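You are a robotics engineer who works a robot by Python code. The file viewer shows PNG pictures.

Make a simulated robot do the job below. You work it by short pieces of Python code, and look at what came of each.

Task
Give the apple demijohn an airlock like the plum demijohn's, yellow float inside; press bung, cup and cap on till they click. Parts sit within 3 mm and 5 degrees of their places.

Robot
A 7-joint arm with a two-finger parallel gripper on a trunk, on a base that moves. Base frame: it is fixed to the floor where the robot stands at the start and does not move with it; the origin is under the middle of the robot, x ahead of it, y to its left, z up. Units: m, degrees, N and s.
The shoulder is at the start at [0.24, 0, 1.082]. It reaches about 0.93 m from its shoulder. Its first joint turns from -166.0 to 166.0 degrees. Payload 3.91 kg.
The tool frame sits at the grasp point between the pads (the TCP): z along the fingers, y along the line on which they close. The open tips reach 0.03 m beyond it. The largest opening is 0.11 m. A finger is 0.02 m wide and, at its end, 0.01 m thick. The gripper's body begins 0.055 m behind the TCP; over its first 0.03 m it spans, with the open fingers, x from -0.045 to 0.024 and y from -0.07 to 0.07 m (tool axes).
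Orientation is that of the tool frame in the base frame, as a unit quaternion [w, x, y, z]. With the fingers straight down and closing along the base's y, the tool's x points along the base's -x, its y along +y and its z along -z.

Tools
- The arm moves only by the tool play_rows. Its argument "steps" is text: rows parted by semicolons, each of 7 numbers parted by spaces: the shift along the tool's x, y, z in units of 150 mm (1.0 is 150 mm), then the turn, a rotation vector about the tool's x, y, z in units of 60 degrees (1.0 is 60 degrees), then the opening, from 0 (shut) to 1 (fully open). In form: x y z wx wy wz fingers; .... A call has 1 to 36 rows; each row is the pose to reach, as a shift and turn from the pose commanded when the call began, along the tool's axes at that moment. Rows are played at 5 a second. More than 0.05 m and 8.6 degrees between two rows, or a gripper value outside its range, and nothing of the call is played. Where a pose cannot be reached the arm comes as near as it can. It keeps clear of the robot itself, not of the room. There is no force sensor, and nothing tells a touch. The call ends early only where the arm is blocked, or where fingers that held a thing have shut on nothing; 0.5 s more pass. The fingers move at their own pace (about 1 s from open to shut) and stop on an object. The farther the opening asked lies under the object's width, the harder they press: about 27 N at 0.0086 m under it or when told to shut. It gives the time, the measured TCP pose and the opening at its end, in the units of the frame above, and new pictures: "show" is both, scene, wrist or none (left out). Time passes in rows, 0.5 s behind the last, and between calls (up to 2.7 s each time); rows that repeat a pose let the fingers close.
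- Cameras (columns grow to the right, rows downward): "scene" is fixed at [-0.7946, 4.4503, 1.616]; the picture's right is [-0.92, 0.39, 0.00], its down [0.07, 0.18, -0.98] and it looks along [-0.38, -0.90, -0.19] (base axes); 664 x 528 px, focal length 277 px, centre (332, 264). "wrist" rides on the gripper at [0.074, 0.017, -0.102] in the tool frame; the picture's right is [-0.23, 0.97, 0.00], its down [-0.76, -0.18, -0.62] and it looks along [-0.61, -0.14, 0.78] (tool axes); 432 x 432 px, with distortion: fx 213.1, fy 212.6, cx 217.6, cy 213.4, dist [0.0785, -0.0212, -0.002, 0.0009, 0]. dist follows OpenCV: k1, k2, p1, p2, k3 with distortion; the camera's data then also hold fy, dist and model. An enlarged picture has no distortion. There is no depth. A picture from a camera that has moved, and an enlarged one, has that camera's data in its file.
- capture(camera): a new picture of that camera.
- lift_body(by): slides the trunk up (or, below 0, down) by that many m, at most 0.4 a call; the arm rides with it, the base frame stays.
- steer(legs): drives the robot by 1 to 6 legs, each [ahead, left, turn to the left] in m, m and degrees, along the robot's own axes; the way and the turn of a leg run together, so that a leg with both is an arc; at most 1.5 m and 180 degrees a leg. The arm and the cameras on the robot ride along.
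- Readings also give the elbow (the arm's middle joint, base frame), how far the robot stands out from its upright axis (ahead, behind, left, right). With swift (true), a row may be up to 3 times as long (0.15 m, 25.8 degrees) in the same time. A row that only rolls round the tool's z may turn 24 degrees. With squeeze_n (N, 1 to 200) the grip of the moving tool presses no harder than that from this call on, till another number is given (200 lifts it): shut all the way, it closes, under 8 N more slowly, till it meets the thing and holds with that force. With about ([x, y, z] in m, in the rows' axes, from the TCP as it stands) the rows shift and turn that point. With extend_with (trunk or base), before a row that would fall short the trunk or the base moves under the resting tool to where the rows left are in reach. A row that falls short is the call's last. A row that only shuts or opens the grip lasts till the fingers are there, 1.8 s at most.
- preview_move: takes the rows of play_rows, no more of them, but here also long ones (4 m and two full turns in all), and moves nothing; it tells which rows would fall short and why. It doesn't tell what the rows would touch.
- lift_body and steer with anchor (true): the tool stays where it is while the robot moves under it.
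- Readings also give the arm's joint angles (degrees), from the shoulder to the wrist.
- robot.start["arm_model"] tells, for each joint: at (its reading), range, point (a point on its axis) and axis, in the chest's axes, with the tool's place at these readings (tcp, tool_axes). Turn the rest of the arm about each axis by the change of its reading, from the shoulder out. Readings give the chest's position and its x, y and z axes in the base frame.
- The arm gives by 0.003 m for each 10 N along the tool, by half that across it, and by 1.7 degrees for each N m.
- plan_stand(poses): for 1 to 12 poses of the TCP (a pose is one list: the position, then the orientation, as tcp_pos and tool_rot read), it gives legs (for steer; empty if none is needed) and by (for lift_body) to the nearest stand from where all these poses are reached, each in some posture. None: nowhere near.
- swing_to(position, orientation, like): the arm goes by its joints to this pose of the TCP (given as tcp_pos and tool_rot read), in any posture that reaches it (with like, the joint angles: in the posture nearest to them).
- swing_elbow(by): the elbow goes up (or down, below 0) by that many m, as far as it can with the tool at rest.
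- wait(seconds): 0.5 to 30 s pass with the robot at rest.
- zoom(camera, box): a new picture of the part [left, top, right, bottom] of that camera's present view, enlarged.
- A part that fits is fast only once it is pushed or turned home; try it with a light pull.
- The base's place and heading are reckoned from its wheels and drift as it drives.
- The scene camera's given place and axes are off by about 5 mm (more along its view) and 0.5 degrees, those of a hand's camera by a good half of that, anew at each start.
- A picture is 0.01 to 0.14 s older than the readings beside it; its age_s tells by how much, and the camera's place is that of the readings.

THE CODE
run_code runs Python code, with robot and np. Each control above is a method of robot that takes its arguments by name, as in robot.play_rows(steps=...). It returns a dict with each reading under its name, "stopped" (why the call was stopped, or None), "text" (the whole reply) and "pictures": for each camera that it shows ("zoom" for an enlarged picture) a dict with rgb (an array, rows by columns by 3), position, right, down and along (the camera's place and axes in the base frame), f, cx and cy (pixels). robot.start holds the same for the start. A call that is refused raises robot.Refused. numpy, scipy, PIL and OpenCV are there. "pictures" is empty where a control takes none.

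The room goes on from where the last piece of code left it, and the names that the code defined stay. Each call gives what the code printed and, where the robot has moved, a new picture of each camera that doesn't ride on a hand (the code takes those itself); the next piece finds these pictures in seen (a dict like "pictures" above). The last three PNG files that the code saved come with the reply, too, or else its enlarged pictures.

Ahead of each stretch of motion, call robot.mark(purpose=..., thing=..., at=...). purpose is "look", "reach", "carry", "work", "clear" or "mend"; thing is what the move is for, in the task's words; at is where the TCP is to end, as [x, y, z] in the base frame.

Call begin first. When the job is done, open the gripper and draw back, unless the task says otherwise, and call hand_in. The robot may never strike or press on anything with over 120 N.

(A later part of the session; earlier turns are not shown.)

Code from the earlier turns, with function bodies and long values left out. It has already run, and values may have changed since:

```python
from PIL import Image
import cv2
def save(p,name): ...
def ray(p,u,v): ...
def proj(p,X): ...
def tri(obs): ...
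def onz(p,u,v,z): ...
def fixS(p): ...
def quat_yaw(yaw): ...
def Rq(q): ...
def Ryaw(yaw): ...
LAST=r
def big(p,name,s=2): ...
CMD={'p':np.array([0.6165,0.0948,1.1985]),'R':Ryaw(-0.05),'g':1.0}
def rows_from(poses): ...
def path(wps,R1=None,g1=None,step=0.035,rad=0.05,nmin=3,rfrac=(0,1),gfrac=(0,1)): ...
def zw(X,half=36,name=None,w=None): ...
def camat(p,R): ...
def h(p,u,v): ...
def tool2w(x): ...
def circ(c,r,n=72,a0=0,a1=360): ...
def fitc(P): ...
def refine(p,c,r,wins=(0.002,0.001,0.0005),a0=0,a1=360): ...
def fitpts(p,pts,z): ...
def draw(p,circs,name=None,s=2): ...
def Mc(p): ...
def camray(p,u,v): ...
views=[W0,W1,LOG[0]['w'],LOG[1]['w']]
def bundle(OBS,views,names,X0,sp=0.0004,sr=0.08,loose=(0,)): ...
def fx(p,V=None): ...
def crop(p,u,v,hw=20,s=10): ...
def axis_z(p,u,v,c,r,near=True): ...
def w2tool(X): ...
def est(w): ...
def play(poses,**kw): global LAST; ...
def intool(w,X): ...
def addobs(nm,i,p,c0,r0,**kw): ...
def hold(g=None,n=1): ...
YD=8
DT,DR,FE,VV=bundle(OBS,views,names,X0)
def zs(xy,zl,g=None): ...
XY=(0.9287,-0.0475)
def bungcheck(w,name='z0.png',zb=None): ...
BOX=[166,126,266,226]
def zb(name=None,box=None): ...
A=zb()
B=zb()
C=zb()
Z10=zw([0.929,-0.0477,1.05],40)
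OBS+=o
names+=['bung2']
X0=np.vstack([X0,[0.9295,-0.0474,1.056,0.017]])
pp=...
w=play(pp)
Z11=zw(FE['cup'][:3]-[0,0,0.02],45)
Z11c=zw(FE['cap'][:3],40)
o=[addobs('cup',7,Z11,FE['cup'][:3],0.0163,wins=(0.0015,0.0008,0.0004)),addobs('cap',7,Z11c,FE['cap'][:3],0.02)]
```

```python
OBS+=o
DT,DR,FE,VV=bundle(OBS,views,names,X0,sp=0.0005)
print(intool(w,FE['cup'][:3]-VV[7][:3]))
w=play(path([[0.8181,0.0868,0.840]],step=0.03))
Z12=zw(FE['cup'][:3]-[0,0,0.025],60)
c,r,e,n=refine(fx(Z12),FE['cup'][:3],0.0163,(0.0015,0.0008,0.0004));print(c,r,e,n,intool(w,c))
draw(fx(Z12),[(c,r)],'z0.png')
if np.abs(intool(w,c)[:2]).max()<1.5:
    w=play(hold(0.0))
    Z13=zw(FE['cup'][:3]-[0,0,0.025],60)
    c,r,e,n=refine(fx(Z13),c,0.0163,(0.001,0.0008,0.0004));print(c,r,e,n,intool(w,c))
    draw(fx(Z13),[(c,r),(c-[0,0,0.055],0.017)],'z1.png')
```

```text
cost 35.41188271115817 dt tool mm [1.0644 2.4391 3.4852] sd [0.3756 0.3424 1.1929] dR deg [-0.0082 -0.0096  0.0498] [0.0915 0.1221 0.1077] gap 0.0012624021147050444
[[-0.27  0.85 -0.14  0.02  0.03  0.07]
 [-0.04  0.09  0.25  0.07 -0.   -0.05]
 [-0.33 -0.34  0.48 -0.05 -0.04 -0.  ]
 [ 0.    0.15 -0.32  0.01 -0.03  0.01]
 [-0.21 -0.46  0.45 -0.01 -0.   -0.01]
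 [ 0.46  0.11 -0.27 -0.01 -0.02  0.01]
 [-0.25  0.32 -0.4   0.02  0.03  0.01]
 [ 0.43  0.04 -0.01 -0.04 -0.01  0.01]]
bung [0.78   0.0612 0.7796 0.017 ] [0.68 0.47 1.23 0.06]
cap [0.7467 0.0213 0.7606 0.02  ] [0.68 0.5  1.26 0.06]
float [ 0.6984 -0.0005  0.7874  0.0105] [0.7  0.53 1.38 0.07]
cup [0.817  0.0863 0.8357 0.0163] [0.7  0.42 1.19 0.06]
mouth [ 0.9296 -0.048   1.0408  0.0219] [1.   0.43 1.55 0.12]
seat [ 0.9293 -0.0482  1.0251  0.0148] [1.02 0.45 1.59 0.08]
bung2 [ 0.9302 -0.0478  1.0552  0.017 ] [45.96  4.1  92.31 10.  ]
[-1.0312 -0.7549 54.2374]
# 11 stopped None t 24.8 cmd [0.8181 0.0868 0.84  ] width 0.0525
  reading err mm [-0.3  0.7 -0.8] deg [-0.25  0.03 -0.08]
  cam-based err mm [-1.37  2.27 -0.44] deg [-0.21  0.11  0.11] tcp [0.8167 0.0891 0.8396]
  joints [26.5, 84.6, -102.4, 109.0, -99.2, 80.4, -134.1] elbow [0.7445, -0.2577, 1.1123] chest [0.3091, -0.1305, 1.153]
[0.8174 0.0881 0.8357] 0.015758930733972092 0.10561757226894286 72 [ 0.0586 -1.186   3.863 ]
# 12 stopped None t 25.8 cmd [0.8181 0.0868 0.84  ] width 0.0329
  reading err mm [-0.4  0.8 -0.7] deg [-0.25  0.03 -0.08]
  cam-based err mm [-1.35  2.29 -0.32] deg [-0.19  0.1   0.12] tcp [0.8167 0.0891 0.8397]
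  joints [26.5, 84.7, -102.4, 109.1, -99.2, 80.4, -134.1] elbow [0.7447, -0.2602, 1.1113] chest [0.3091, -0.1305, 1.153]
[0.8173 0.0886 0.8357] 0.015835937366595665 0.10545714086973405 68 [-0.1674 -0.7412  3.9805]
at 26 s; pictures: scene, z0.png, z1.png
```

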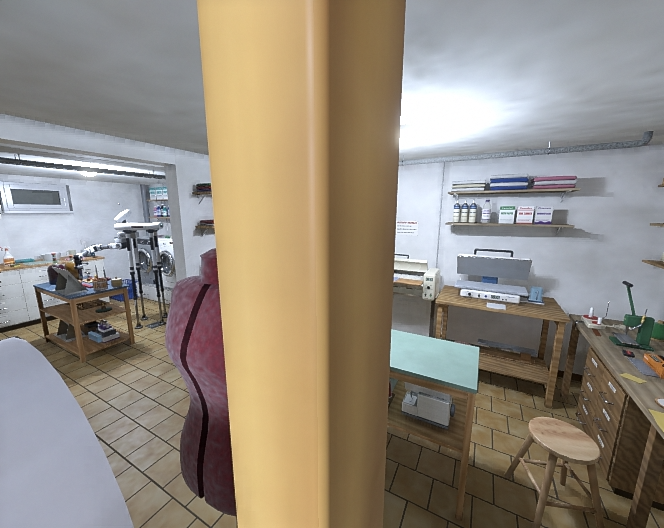

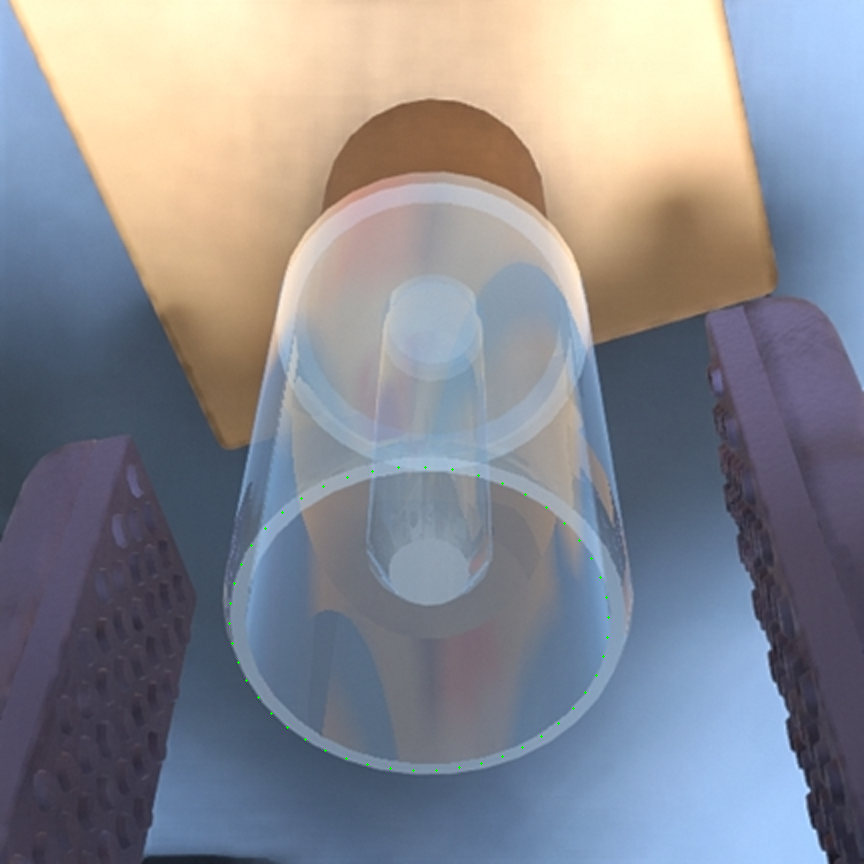

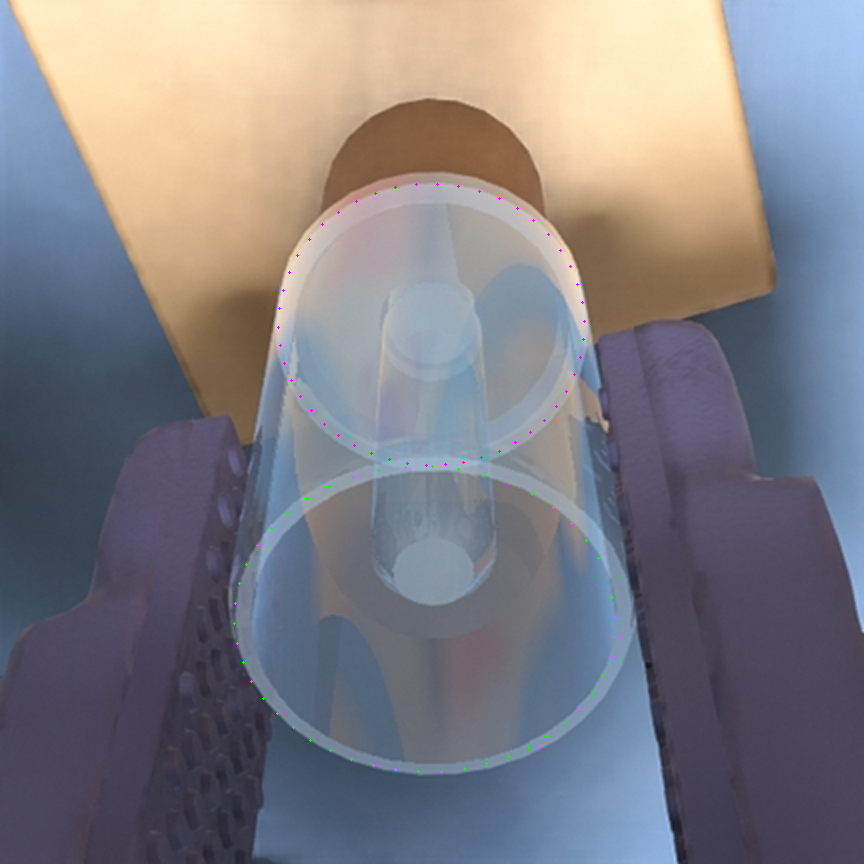

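```python
robot.mark(purpose='carry',thing='cup',at=[0.9293,-0.0477,1.12])
pre=zs((0.8181,0.0868),[0.844,0.853,0.868])
sv=CMD['p'].copy();CMD['p']=pre[-1][0]
pp=path([[0.8181,0.0868,1.19],[0.9293,-0.0477,1.19]],Ryaw(YD),None,step=0.045,rad=0.085,rfrac=(0.35,1));CMD['p']=sv
pp=pre+pp[1:]
print(np.array([p[0] for p in pp]))
pv=robot.preview_move(steps=rows_from(pp))['text'];print(pv)
if 'every row' in pv:
    w=play(pp);big(w,'w.png')
    Z14=zw(tool2w([0,0,0.055]),66,'z0.png')
    Z14b=zw(tool2w([0,0,0.10]),38,'z1.png')
```

```text
[[ 0.8181  0.0868  0.844 ]
 [ 0.8181  0.0868  0.853 ]
 [ 0.8181  0.0868  0.868 ]
 [ 0.8181  0.0868  0.888 ]
 [ 0.8181  0.0868  0.9109]
 [ 0.8181  0.0868  0.9406]
 [ 0.8181  0.0868  0.9757]
 [ 0.8181  0.0868  1.015 ]
 [ 0.8181  0.0868  1.0569]
 [ 0.8181  0.0868  1.1002]
 [ 0.8217  0.0825  1.143 ]
 [ 0.8373  0.0635  1.176 ]
 [ 0.8607  0.0353  1.1889]
 [ 0.8831  0.0082  1.19  ]
 [ 0.902  -0.0147  1.19  ]
 [ 0.9166 -0.0323  1.19  ]
 [ 0.926  -0.0437  1.19  ]
 [ 0.9293 -0.0477  1.19  ]]
every row is in reach
# 13 stopped None t 30.5 cmd [ 0.9293 -0.0477  1.19  ] width 0.0329
  reading err mm [-0.1  1.7 -0.3] deg [ 0.01 -0.11  0.02]
  cam-based err mm [ 0.83  0.47 -0.76] deg [ 0.1   0.12 -0.08] tcp [ 0.9301 -0.0472  1.1892]
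  joints [36.2, 108.6, -73.3, 84.9, -72.1, 107.4, -133.7] elbow [0.7035, -0.3056, 1.2762] chest [0.3092, -0.1304, 1.1524]
at 30 s; pictures: scene, w.png, z0.png, z1.png
```

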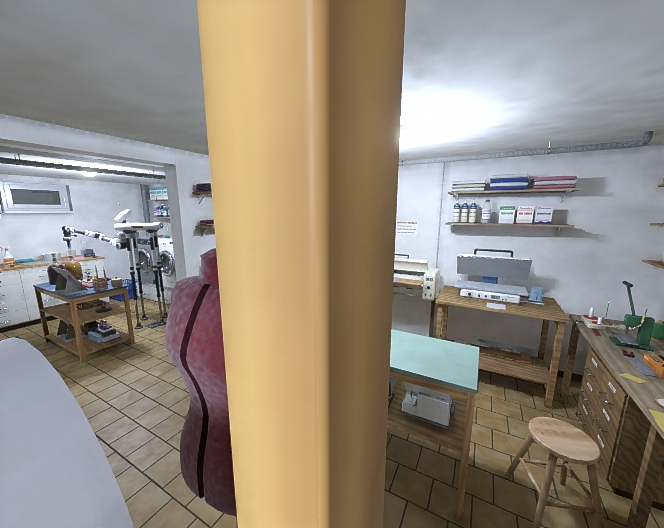

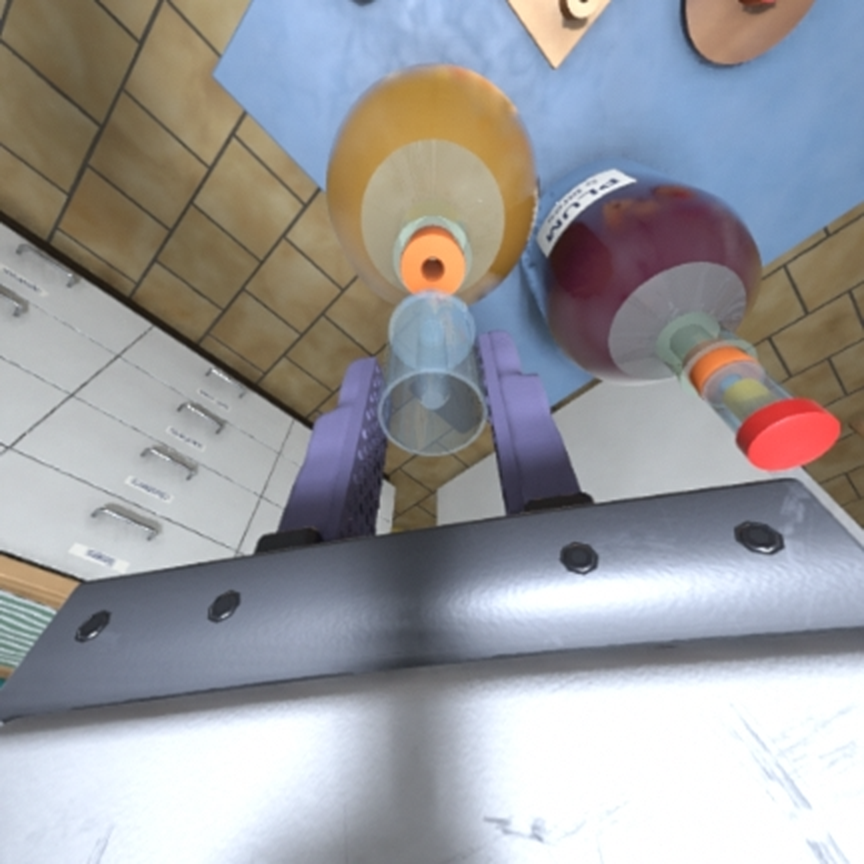

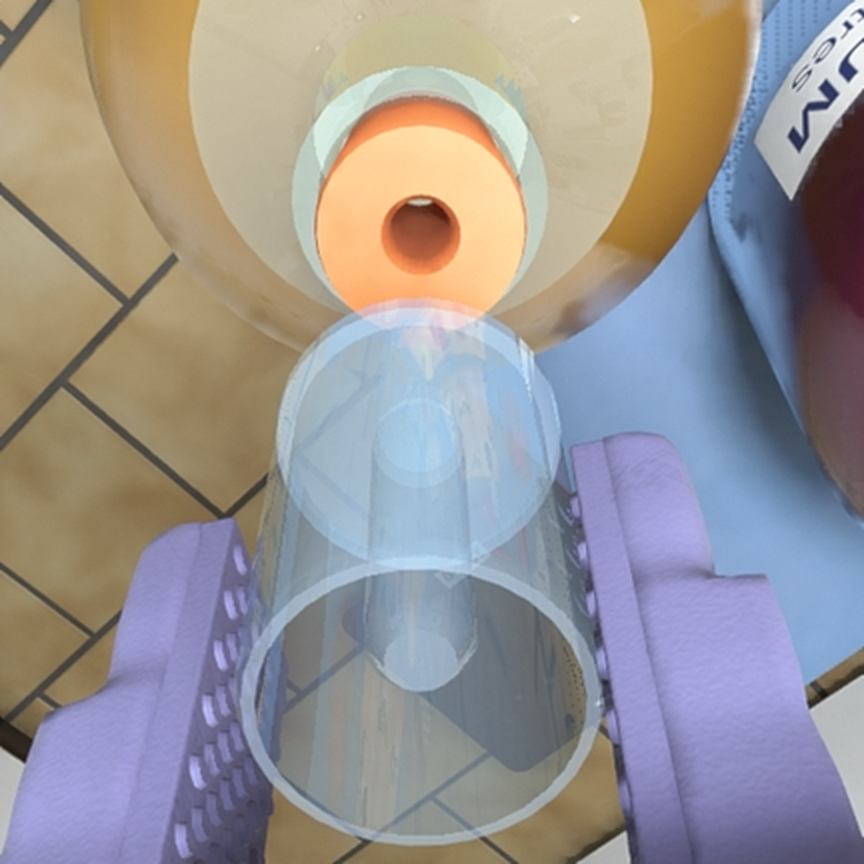

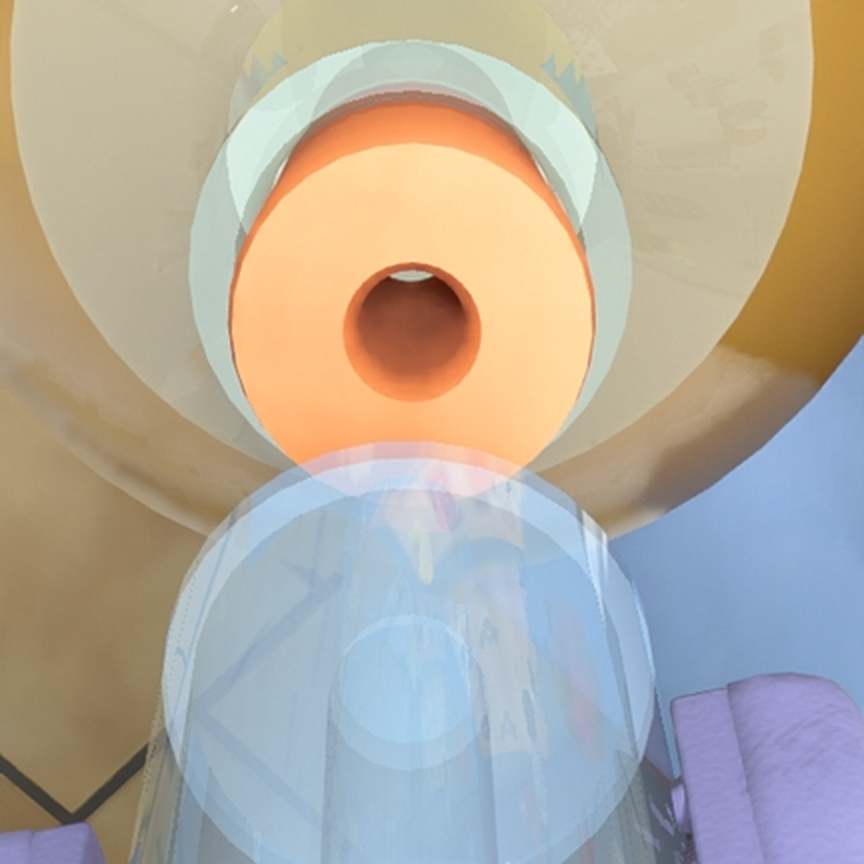

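```python
p0,R0=est(w);q=fx(Z14);qb=fx(Z14b)
c,r,e=fitpts(q,[(420,558),(243,705),(601,700),(420,844),(290,600),(550,597),(295,803),(550,802)],p0[2]-0.0045)
ct,rt,e,n=refine(q,c,r,(0.0005,0.0003));print('top',rt,e,n,intool(w,ct))
c,r,e=fitpts(qb,[(410,457),(163,690),(655,690),(230,530),(590,527)],p0[2]-0.0595)
cf,rf,e,n=refine(qb,c,r,(0.0005,0.0003));print('floor',rf,e,n,intool(w,cf))
cb,rb,e,n=refine(qb,[0.9296,-0.048,1.056],0.017);print('bung',cb,rb,e,n,intool(w,cb))
ch,rh,e,n=refine(qb,cb,0.0065,(0.0006,0.0003));print('hole',ch,rh,e,n,intool(w,ch))
a=Z14b['rgb'][200:400,105:305].astype(float)
a=np.clip((a-np.array([165,180,205]))*3.5+128,0,255).astype(np.uint8)
Image.fromarray(cv2.resize(a,None,fx=4,fy=4,interpolation=cv2.INTER_CUBIC)).save('z0.png')
def zscene(X,name=None,hw=110,s=4):
    u,v=proj(fixS(robot.start['pictures']['scene']),X)[0]
    p=fixS(robot.zoom(camera='scene',box=[int(u)-9,int(v)-9,int(u)+9,int(v)+9])['pictures']['zoom'])
    if name:Image.fromarray(cv2.resize(p['rgb'][264-hw:264+hw,332-hw:332+hw],None,fx=s,fy=s,interpolation=cv2.INTER_CUBIC)).save(name)
    return p
S14=zscene([0.9293,-0.0477,1.12],'z1.png',130,4)
Z14p=zw([1.0186,0.1306,1.08],50,'z2.png')
```

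```text
top 0.01654944495719804 0.04565356792180647 88 [-0.4619 -0.0763  4.499 ]
floor 0.017460932860377643 0.03693377216416188 68 [-0.9602 -0.7521 59.497 ]
bung [ 0.9299 -0.0478  1.056 ] 0.01692738751276456 0.04271126741678746 86 [  0.0549  -0.7603 133.236 ]
hole [ 0.9299 -0.0477  1.056 ] 0.006508399406652182 0.012720109793142378 90 [  0.0257  -0.743  133.236 ]
at 30 s; pictures: z0.png, z1.png, z2.png
```

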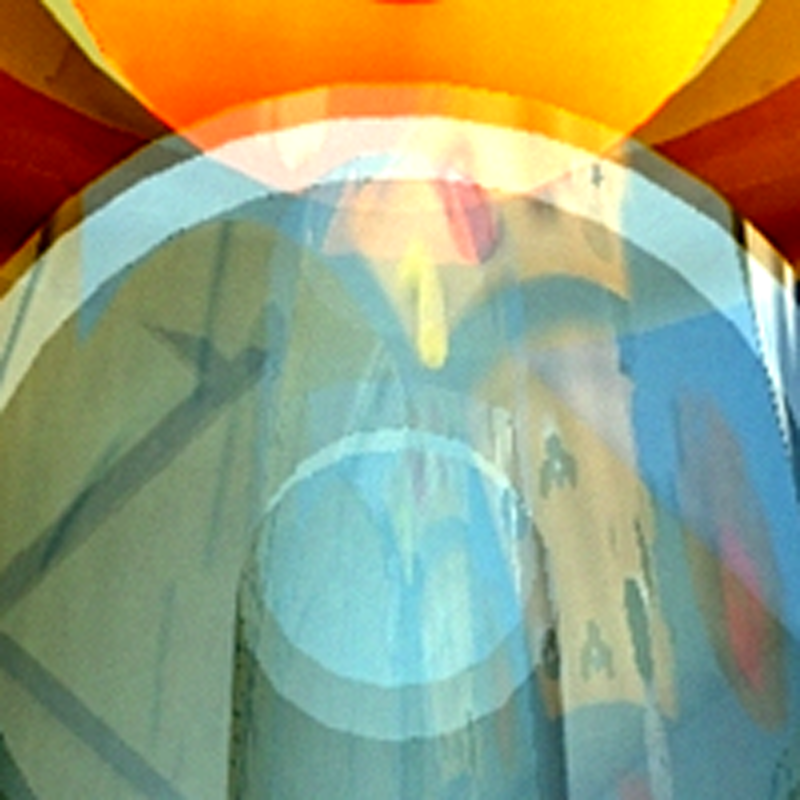

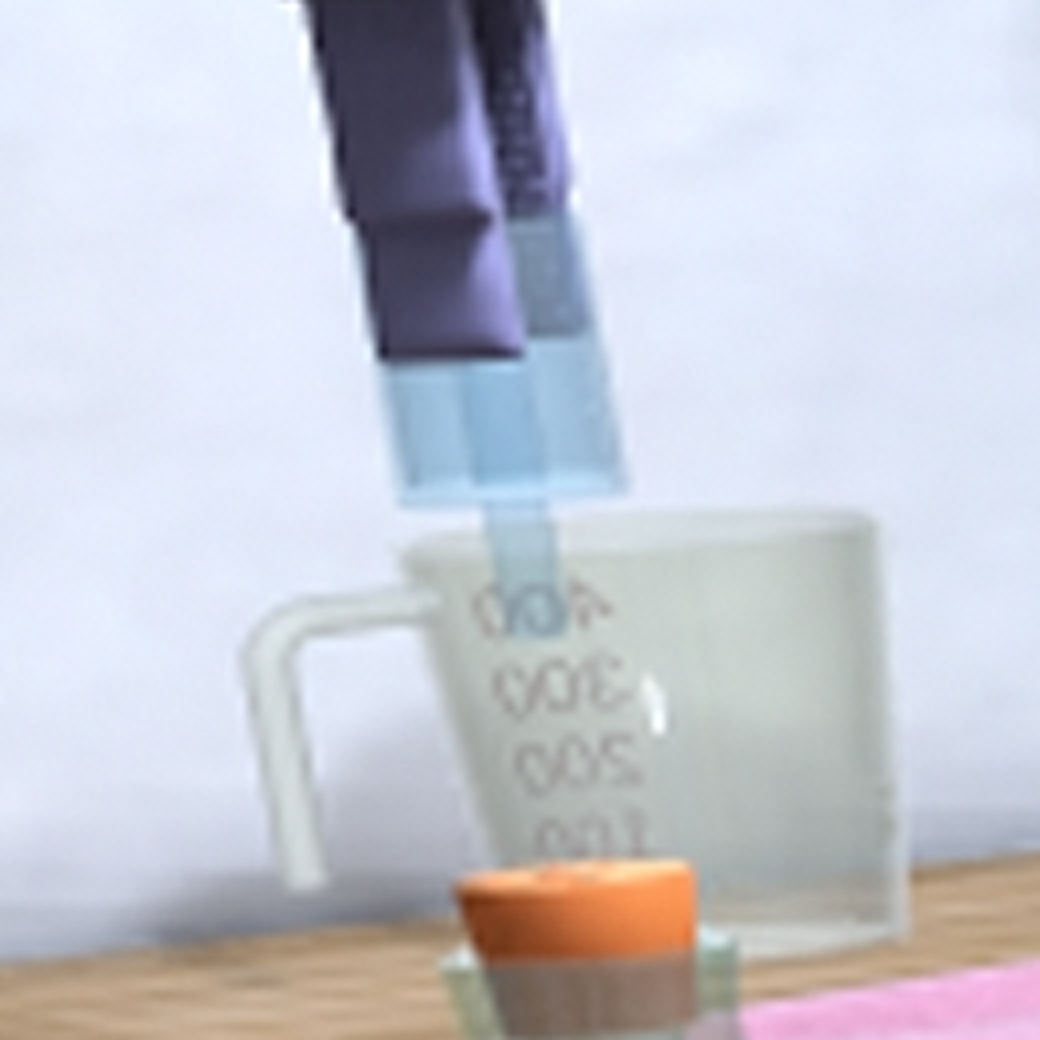

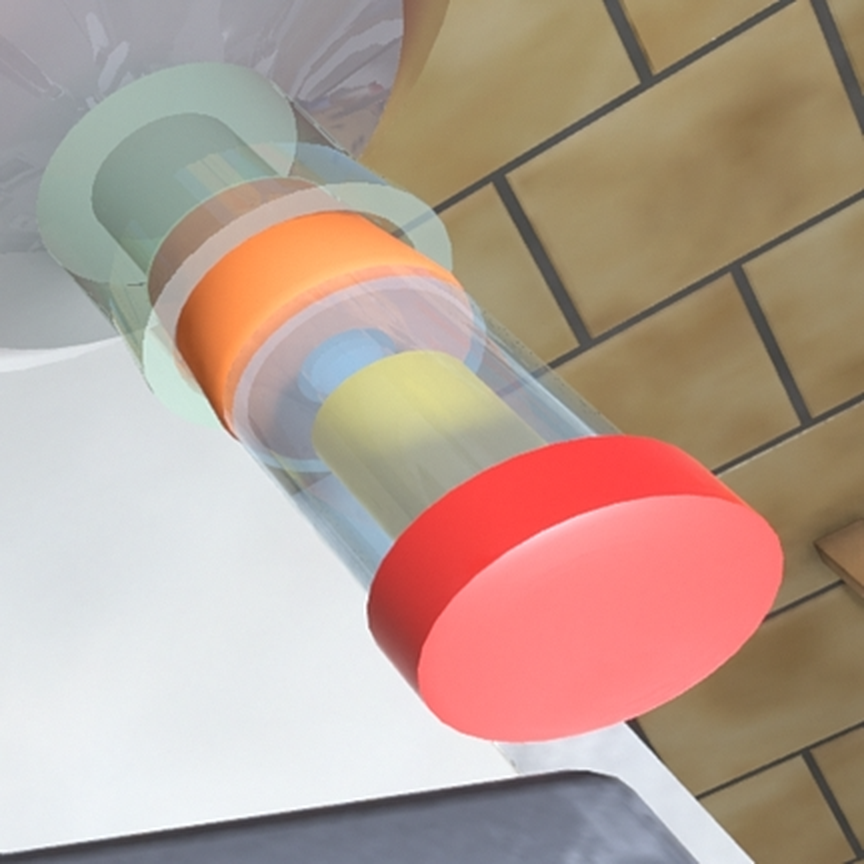

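```python
w=play(path([[0.9297,-0.0477,1.147]],step=0.025))
p0,R0=est(w)
Z15=zw(tool2w([0,0,0.08]),38,'z0.png');qb=fx(Z15)
cm,rm,e,n=refine(qb,FE['mouth'][:3],0.0219,(0.002,0.001,0.0004),a0=95,a1=280);print('mouth',cm,rm,e,n,intool(w,cm))
def rescale(q,c,r,r0): return q['position']+(c-q['position'])*r0/r
print('mouth rescaled',intool(w,rescale(qb,cm,rm,0.022)))
cb,rb,e,n=refine(qb,cm+[0,0,0.015],0.017,(0.001,0.0005),a0=110,a1=265);print('bung',cb,rb,e,n,intool(w,cb))
tip=p0+R0.apply([0.0005,-0.0007,0.0863])
draw(qb,[(cm,rm),(cb,0.0065),(tip,0.004)],'z0.png')
S15=zscene([0.9293,-0.0477,1.09],'z1.png',110,4)
```

```text
# 14 stopped None t 31.4 cmd [ 0.9297 -0.0477  1.147 ] width 0.0329
  reading err mm [-1.2  0.9  0. ] deg [ 0.12 -0.11  0.02]
  cam-based err mm [-0.22 -0.07  1.13] deg [ 0.22  0.03 -0.05] tcp [ 0.9295 -0.0478  1.1481]
  joints [37.5, 105.2, -75.5, 89.2, -74.4, 104.1, -132.3] elbow [0.7062, -0.3146, 1.2528] chest [0.3092, -0.1305, 1.1524]
mouth [ 0.9302 -0.0484  1.0408] 0.02205354974416738 0.037596182108037834 90 [ -0.6659  -1.129  107.2849]
mouth rescaled [ -0.4813  -1.0808 106.7845]
bung [ 0.9308 -0.0482  1.0558] 0.017341141260443046 0.052115179763393554 87 [-1.2862 -1.019  92.2852]
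at 31 s; pictures: scene, z0.png, z1.png
```

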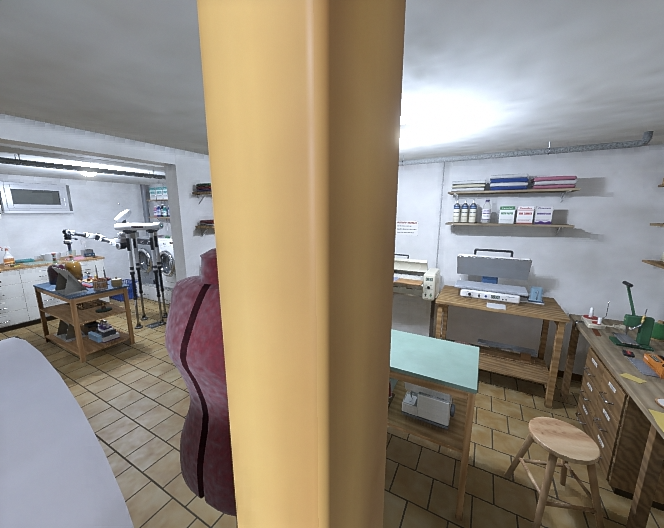

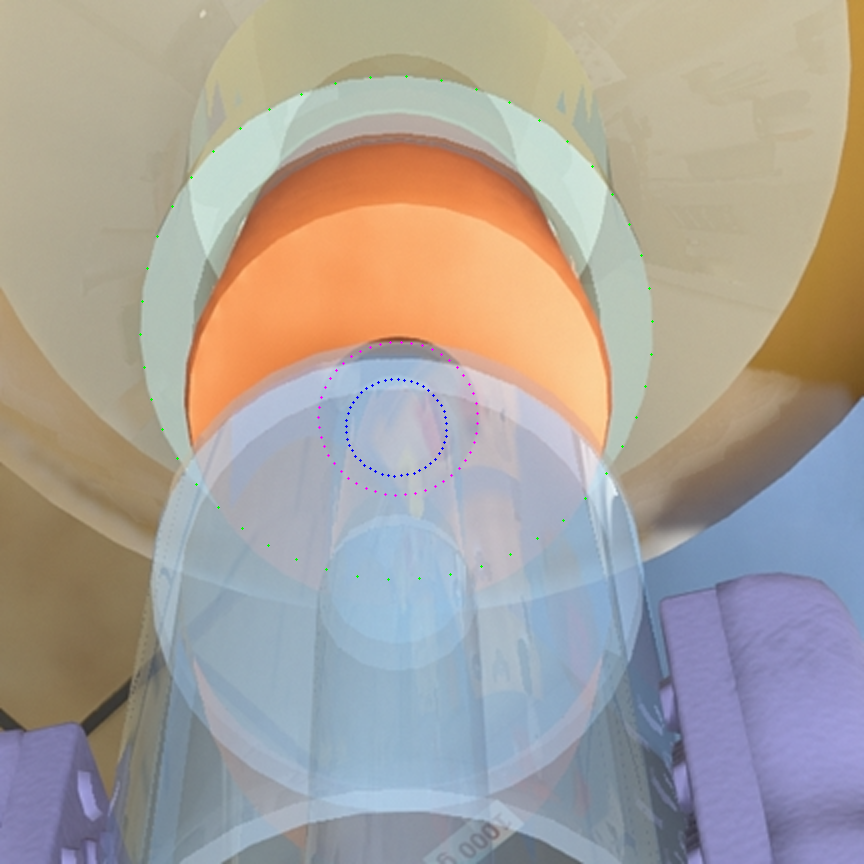

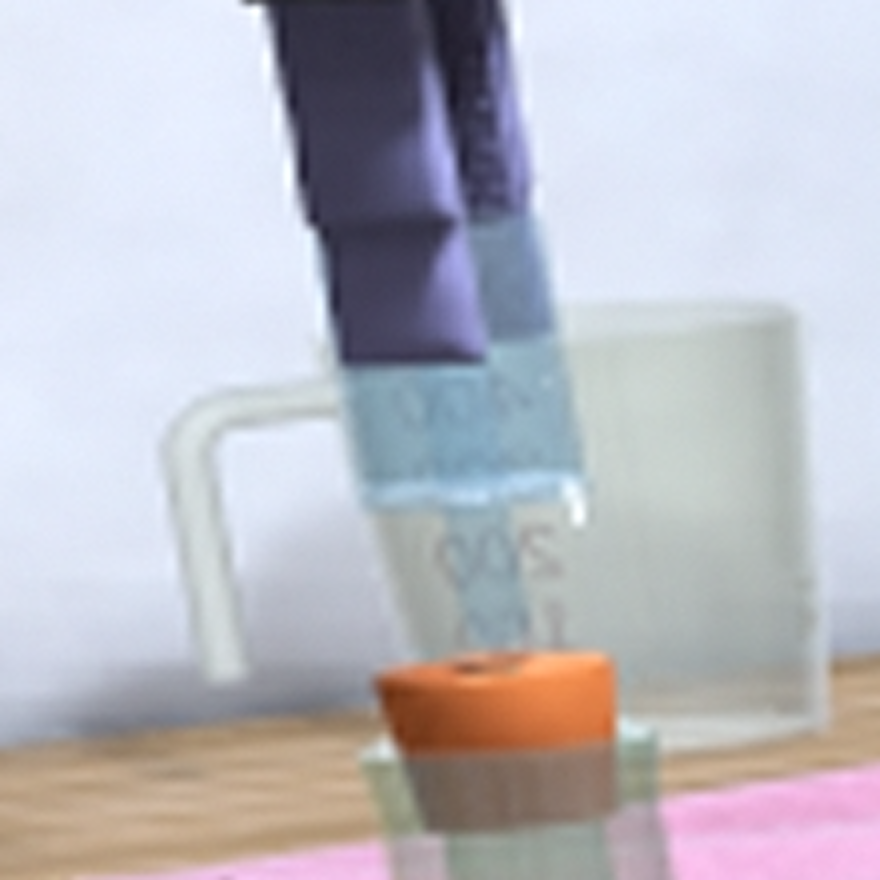

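```python
robot.mark(purpose='work',thing='cup',at=[0.9303,-0.0479,1.114])
XY=(0.9303,-0.0479)
w=play(zs(XY,[1.1455,1.1425,1.139,1.135]))
def mouthcheck(w,name=None,a0=100,a1=275):
    Z=zw([0.9296,-0.048,1.052],42,None,w);q=fx(Z)
    cm,rm,e,n=refine(q,FE['mouth'][:3],0.0219,(0.002,0.001,0.0004),a0=a0,a1=a1)
    print('mouth',cm,round(rm*1000,2),round(e,3),n,'tool',intool(w,cm),'rescaled',intool(w,rescale(q,cm,rm,0.022)))
    draw(q,[(cm,rm)],name);return Z
mouthcheck(w,'z0.png')
if LAST['tcp_pos'][2]-CMD['p'][2]<0.003 and est(w)[0][2]-CMD['p'][2]<0.003:
    w=play(zs(XY,[1.131,1.126,1.121,1.117,1.114,1.1115,1.1095,1.1075]))
    mouthcheck(w,'z0.png',115,260);A=zb('z1.png',[156,116,276,236])
    S16=zscene([0.9293,-0.0477,1.08],'z2.png',110,4)
```

```text
# 15 stopped None t 32.7 cmd [ 0.9303 -0.0479  1.135 ] width 0.0329
  reading err mm [-0.3  1.2  0.4] deg [ 0.24 -0.21 -0.09]
  cam-based err mm [-0.3   1.15  0.45] deg [ 0.39 -0.14 -0.04] tcp [ 0.93   -0.0468  1.1355]
  joints [38.5, 107.2, -78.8, 90.1, -72.5, 100.3, -132.9] elbow [0.6999, -0.3173, 1.2648] chest [0.3103, -0.1302, 1.1513]
mouth [ 0.9294 -0.0467  1.0408] 21.96 0.038 90 tool [ 0.9084 -0.5122 94.6061] rescaled [ 0.7828 -0.5446 94.9322]
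# 16 stopped None t 34.5 cmd [ 0.9303 -0.0479  1.1075] width 0.0329
  reading err mm [-1.   1.   7.2] deg [ 0.25 -0.33 -0.09]
  cam-based err mm [-1.02 -0.56  6.17] deg [ 0.38 -0.31 -0.11] tcp [ 0.9293 -0.0485  1.1137]
  joints [38.9, 105.4, -80.2, 91.9, -74.1, 98.5, -132.4] elbow [0.7028, -0.3246, 1.2542] chest [0.3088, -0.1306, 1.1514]
mouth [ 0.9287 -0.0484  1.0408] 21.91 0.024 90 tool [ 1.0543 -0.2934 72.8222] rescaled [ 0.7573 -0.3694 73.5082]
at 35 s; pictures: scene, z0.png, z1.png, z2.png
```

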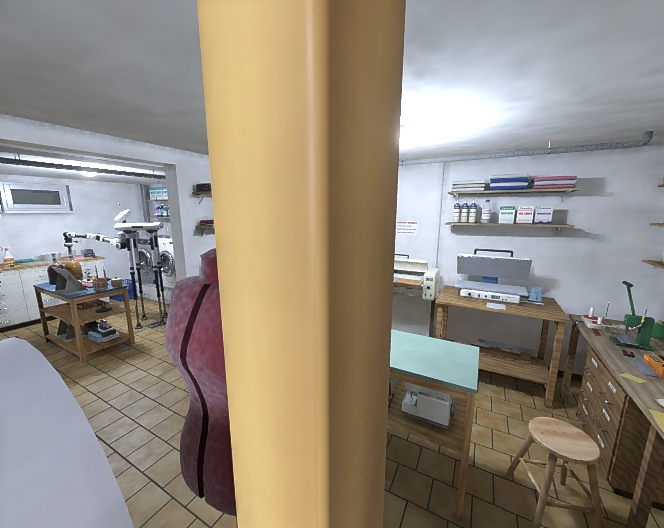

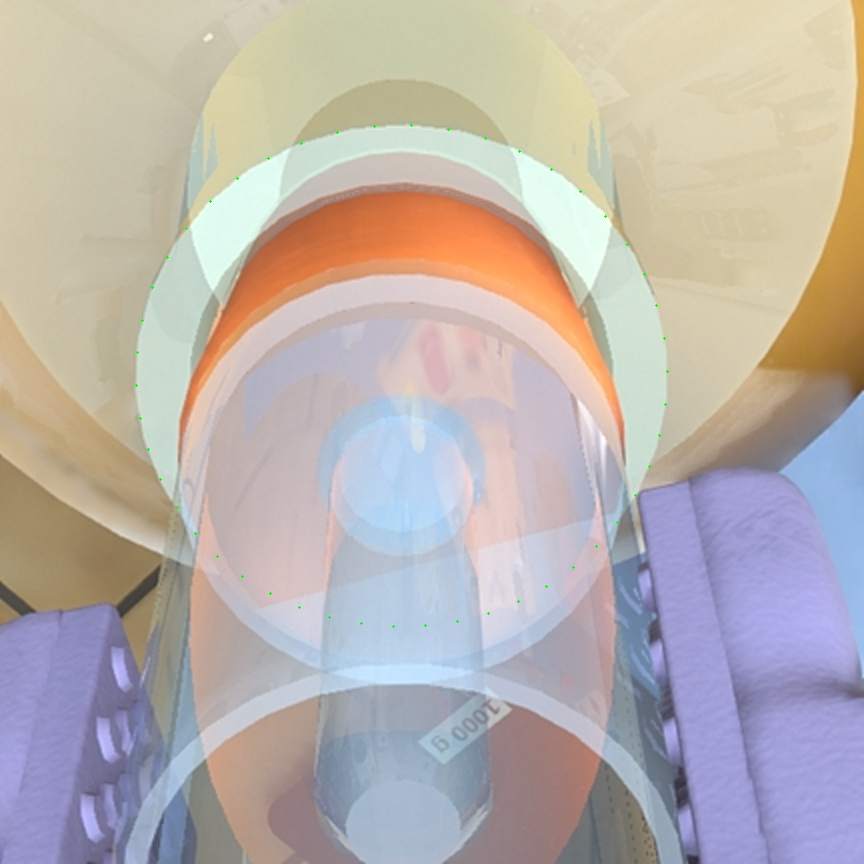

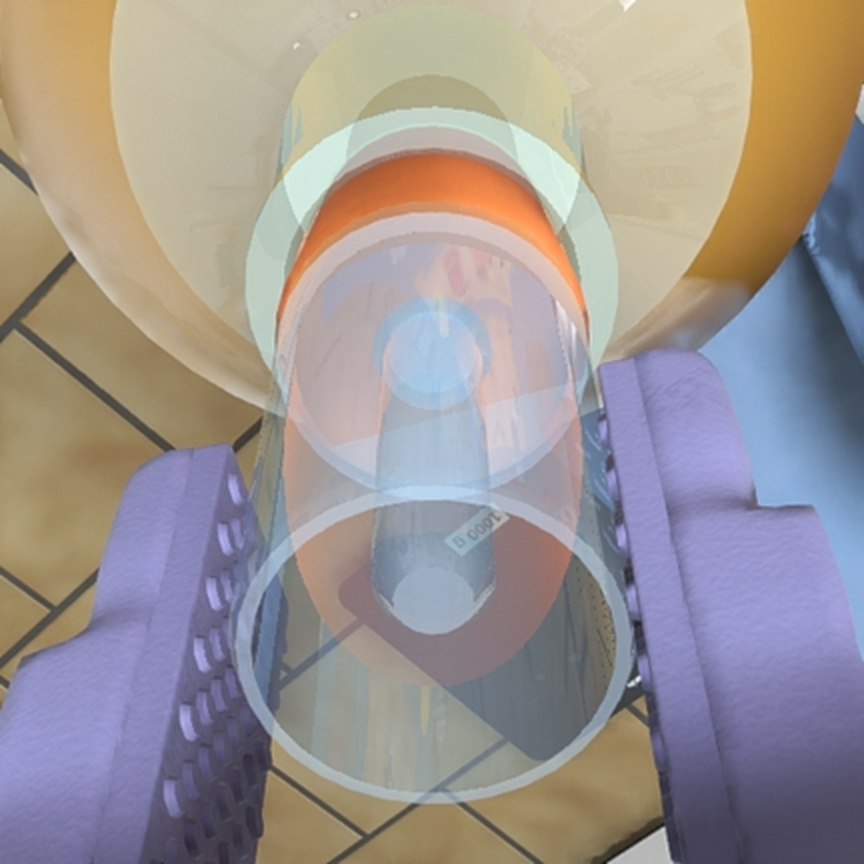

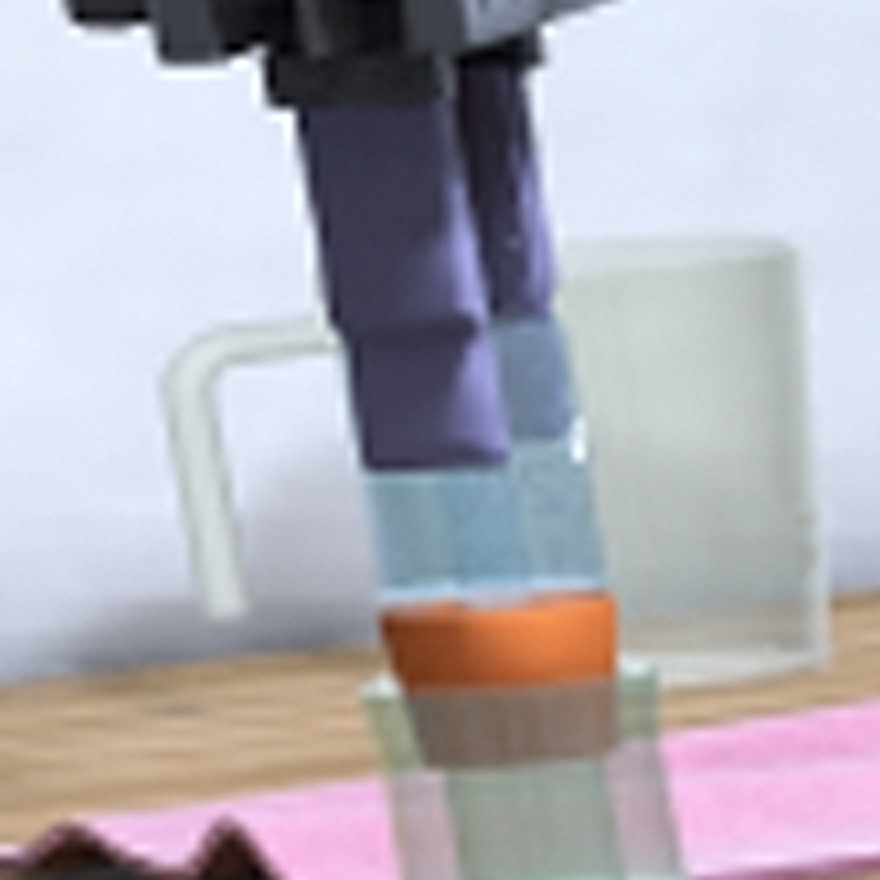

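```python
w=play(zs(XY,[1.111,1.1145,1.1172]))
mouthcheck(w,None,115,260);B=zb(None,[156,116,276,236])
big(np.hstack([A['rgb'],B['rgb']]),'z0.png')
```

```text
# 17 stopped None t 35.3 cmd [ 0.9303 -0.0479  1.1172] width 0.033
  reading err mm [-0.5  1.  -2.5] deg [0.23 0.02 0.02]
  cam-based err mm [ 0.67  0.86 -2.66] deg [ 0.18  0.03 -0.12] tcp [ 0.931  -0.047   1.1145]
  joints [38.8, 105.6, -80.2, 91.6, -73.9, 98.9, -132.4] elbow [0.7003, -0.3198, 1.2552] chest [0.3104, -0.1302, 1.1508]
mouth [ 0.9303 -0.047   1.0408] 22.03 0.023 90 tool [ 0.6317 -0.1166 73.6949] rescaled [ 0.7348 -0.0906 73.4568]
at 35 s; pictures: scene, z0.png
```

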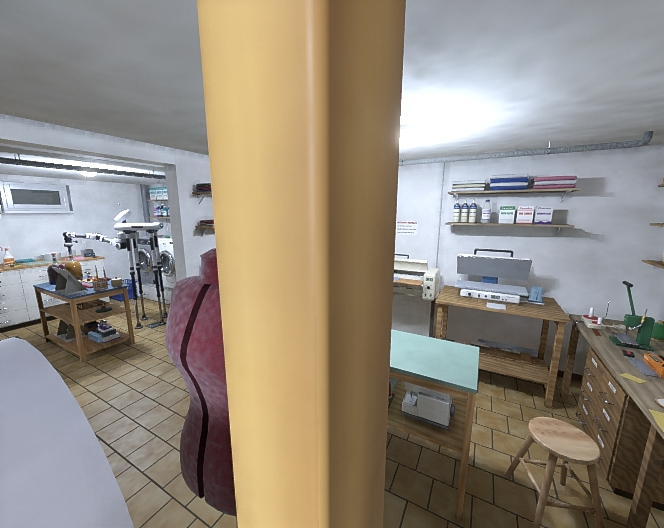

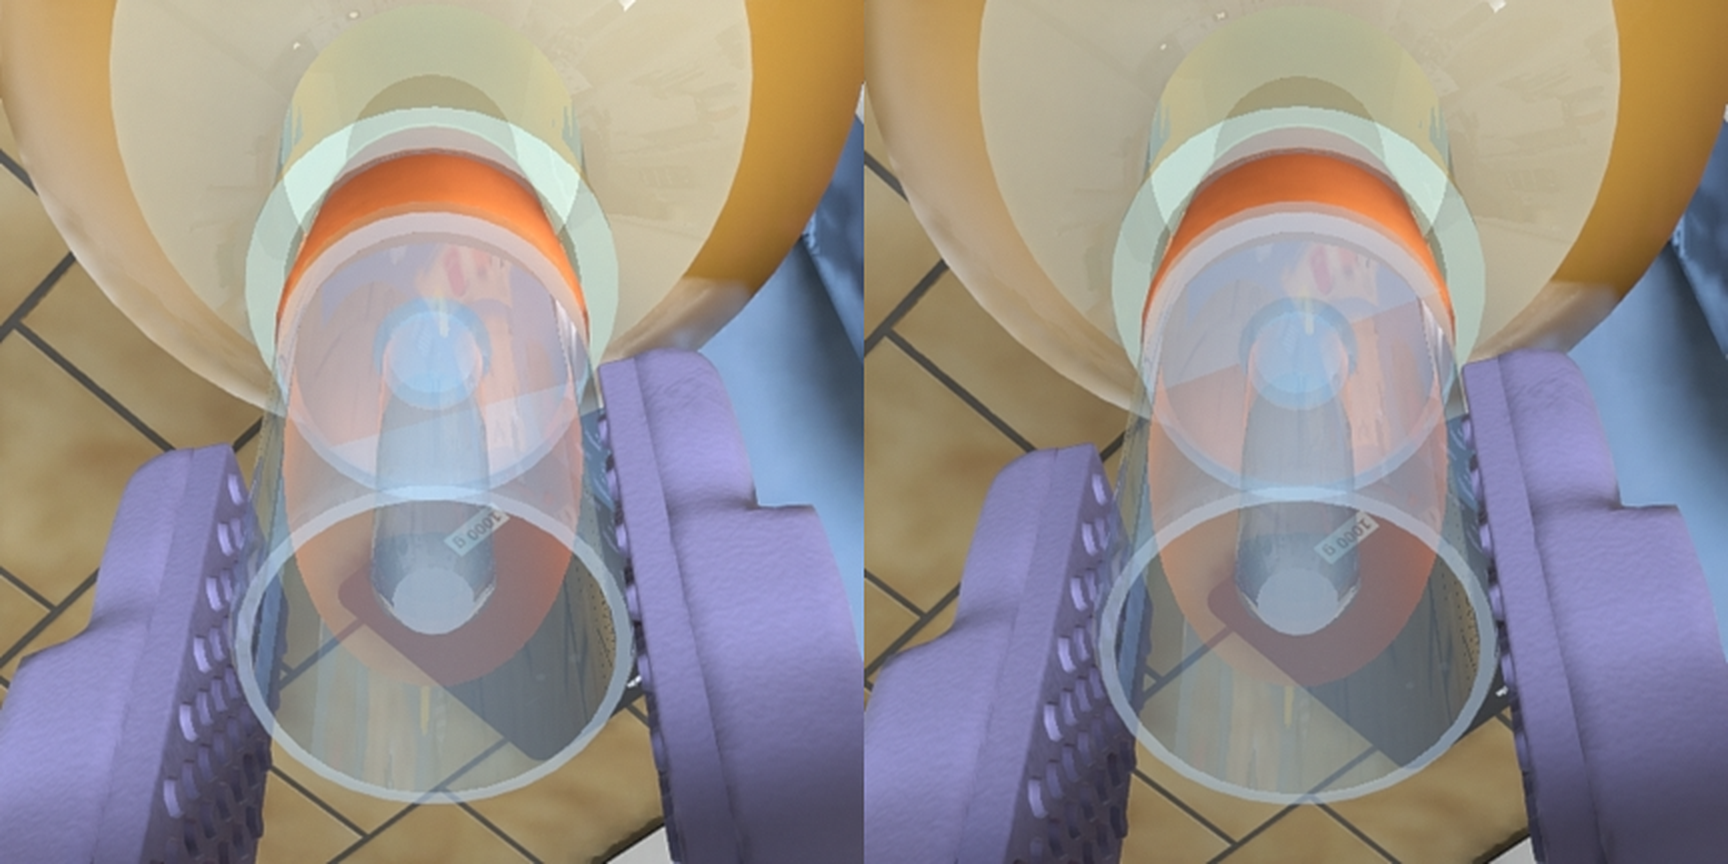

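```python
robot.mark(purpose='clear',thing='cup',at=[0.9303,-0.0479,1.165])
w=play(hold(0.48)+zs(XY,[1.123,1.138,1.156,1.165],0.48))
Z18=zw([0.9296,-0.048,1.09],45);q=fx(Z18)
cm,rm,e,n=refine(q,FE['mouth'][:3],0.0219,(0.002,0.001,0.0004),a0=100,a1=275);cm=rescale(q,cm,rm,0.022);print('mouth',cm,rm,e,n)
ct,rt,e,n=refine(q,cm+[0,0,0.0702],0.0163,(0.0006,0.0004,0.0003));print('cup top',ct,rt,e,n)
cu,ru,e,n=refine(q,cm+[0,0,0.0625],0.0035,(0.0008,0.0004,0.0003));print('tube top',cu,ru,e,n)
draw(q,[(cm,0.022),(ct,rt),(cu,ru)],'z0.png')
robot.mark(purpose='reach',thing='yellow float',at=[0.6986,-0.0005,0.812])
pp=path([[0.86,-0.033,1.178],[0.6986,-0.0005,1.13],[0.6986,-0.0005,0.845]],Ryaw(38),0.36,step=0.045,rad=[0.05,0.12],rfrac=(0.1,0.8),gfrac=(0.3,0.8))
pv=robot.preview_move(steps=rows_from(pp))['text'];print(len(pp),pv)
if 'every row' in pv:
    w=play(pp);big(w,'w.png')
    Z19=zw(FE['float'][:3]-[0,0,0.01],36);q=fx(Z19);Z19c=zw(FE['cap'][:3],36)
    c,r,e,n=refine(q,FE['float'][:3],0.0105,(0.003,0.001,0.0004));print('float',c,r,e,n,intool(w,c),intool(w,rescale(q,c,r,0.0105)))
    draw(q,[(c,r),(c-[0,0,0.0375],r)],'z1.png')
```

```text
# 18 stopped None t 37.4 cmd [ 0.9303 -0.0479  1.165 ] width 0.0527
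  reading err mm [-1.2  1.2  0.2] deg [0.23 0.02 0.02]
  cam-based err mm [-1.85 -0.06  0.66] deg [ 0.09  0.1  -0.09] tcp [ 0.9285 -0.048   1.1657]
  joints [37.7, 109.2, -76.9, 87.5, -70.8, 103.1, -133.7] elbow [0.6973, -0.3103, 1.2767] chest [0.31, -0.1302, 1.1512]
mouth [ 0.9291 -0.0481  1.0408] 0.021993073161285594 0.021397394617110946 90
cup top [ 0.9297 -0.0481  1.111 ] 0.01634434281889628 0.017316524572583147 89
tube top [ 0.9295 -0.0481  1.1033] 0.003518684992611425 0.017796741033626433 79
17 every row is in reach
# 19 stopped None t 41.1 cmd [ 0.6986 -0.0005  0.845 ] width 0.0391
  reading err mm [-0.9  0.8 -0.6] deg [ 0.11  0.04 -0.08]
  cam-based err mm [-0.53  0.71 -1.21] deg [ 0.08  0.22 -0.12] tcp [0.6981 0.0002 0.8438]
  joints [43.0, 89.0, -109.0, 136.6, -104.7, 77.7, -122.5] elbow [0.6938, -0.351, 1.1339] chest [0.3107, -0.1302, 1.1518]
float [ 0.6999 -0.0003  0.7874] 0.01041133842737015 0.028931834681434482 87 [-1.2742 -1.7255 56.4234] [-1.9268 -1.8998 57.7454]
at 41 s; pictures: scene, z0.png, w.png, z1.png
```

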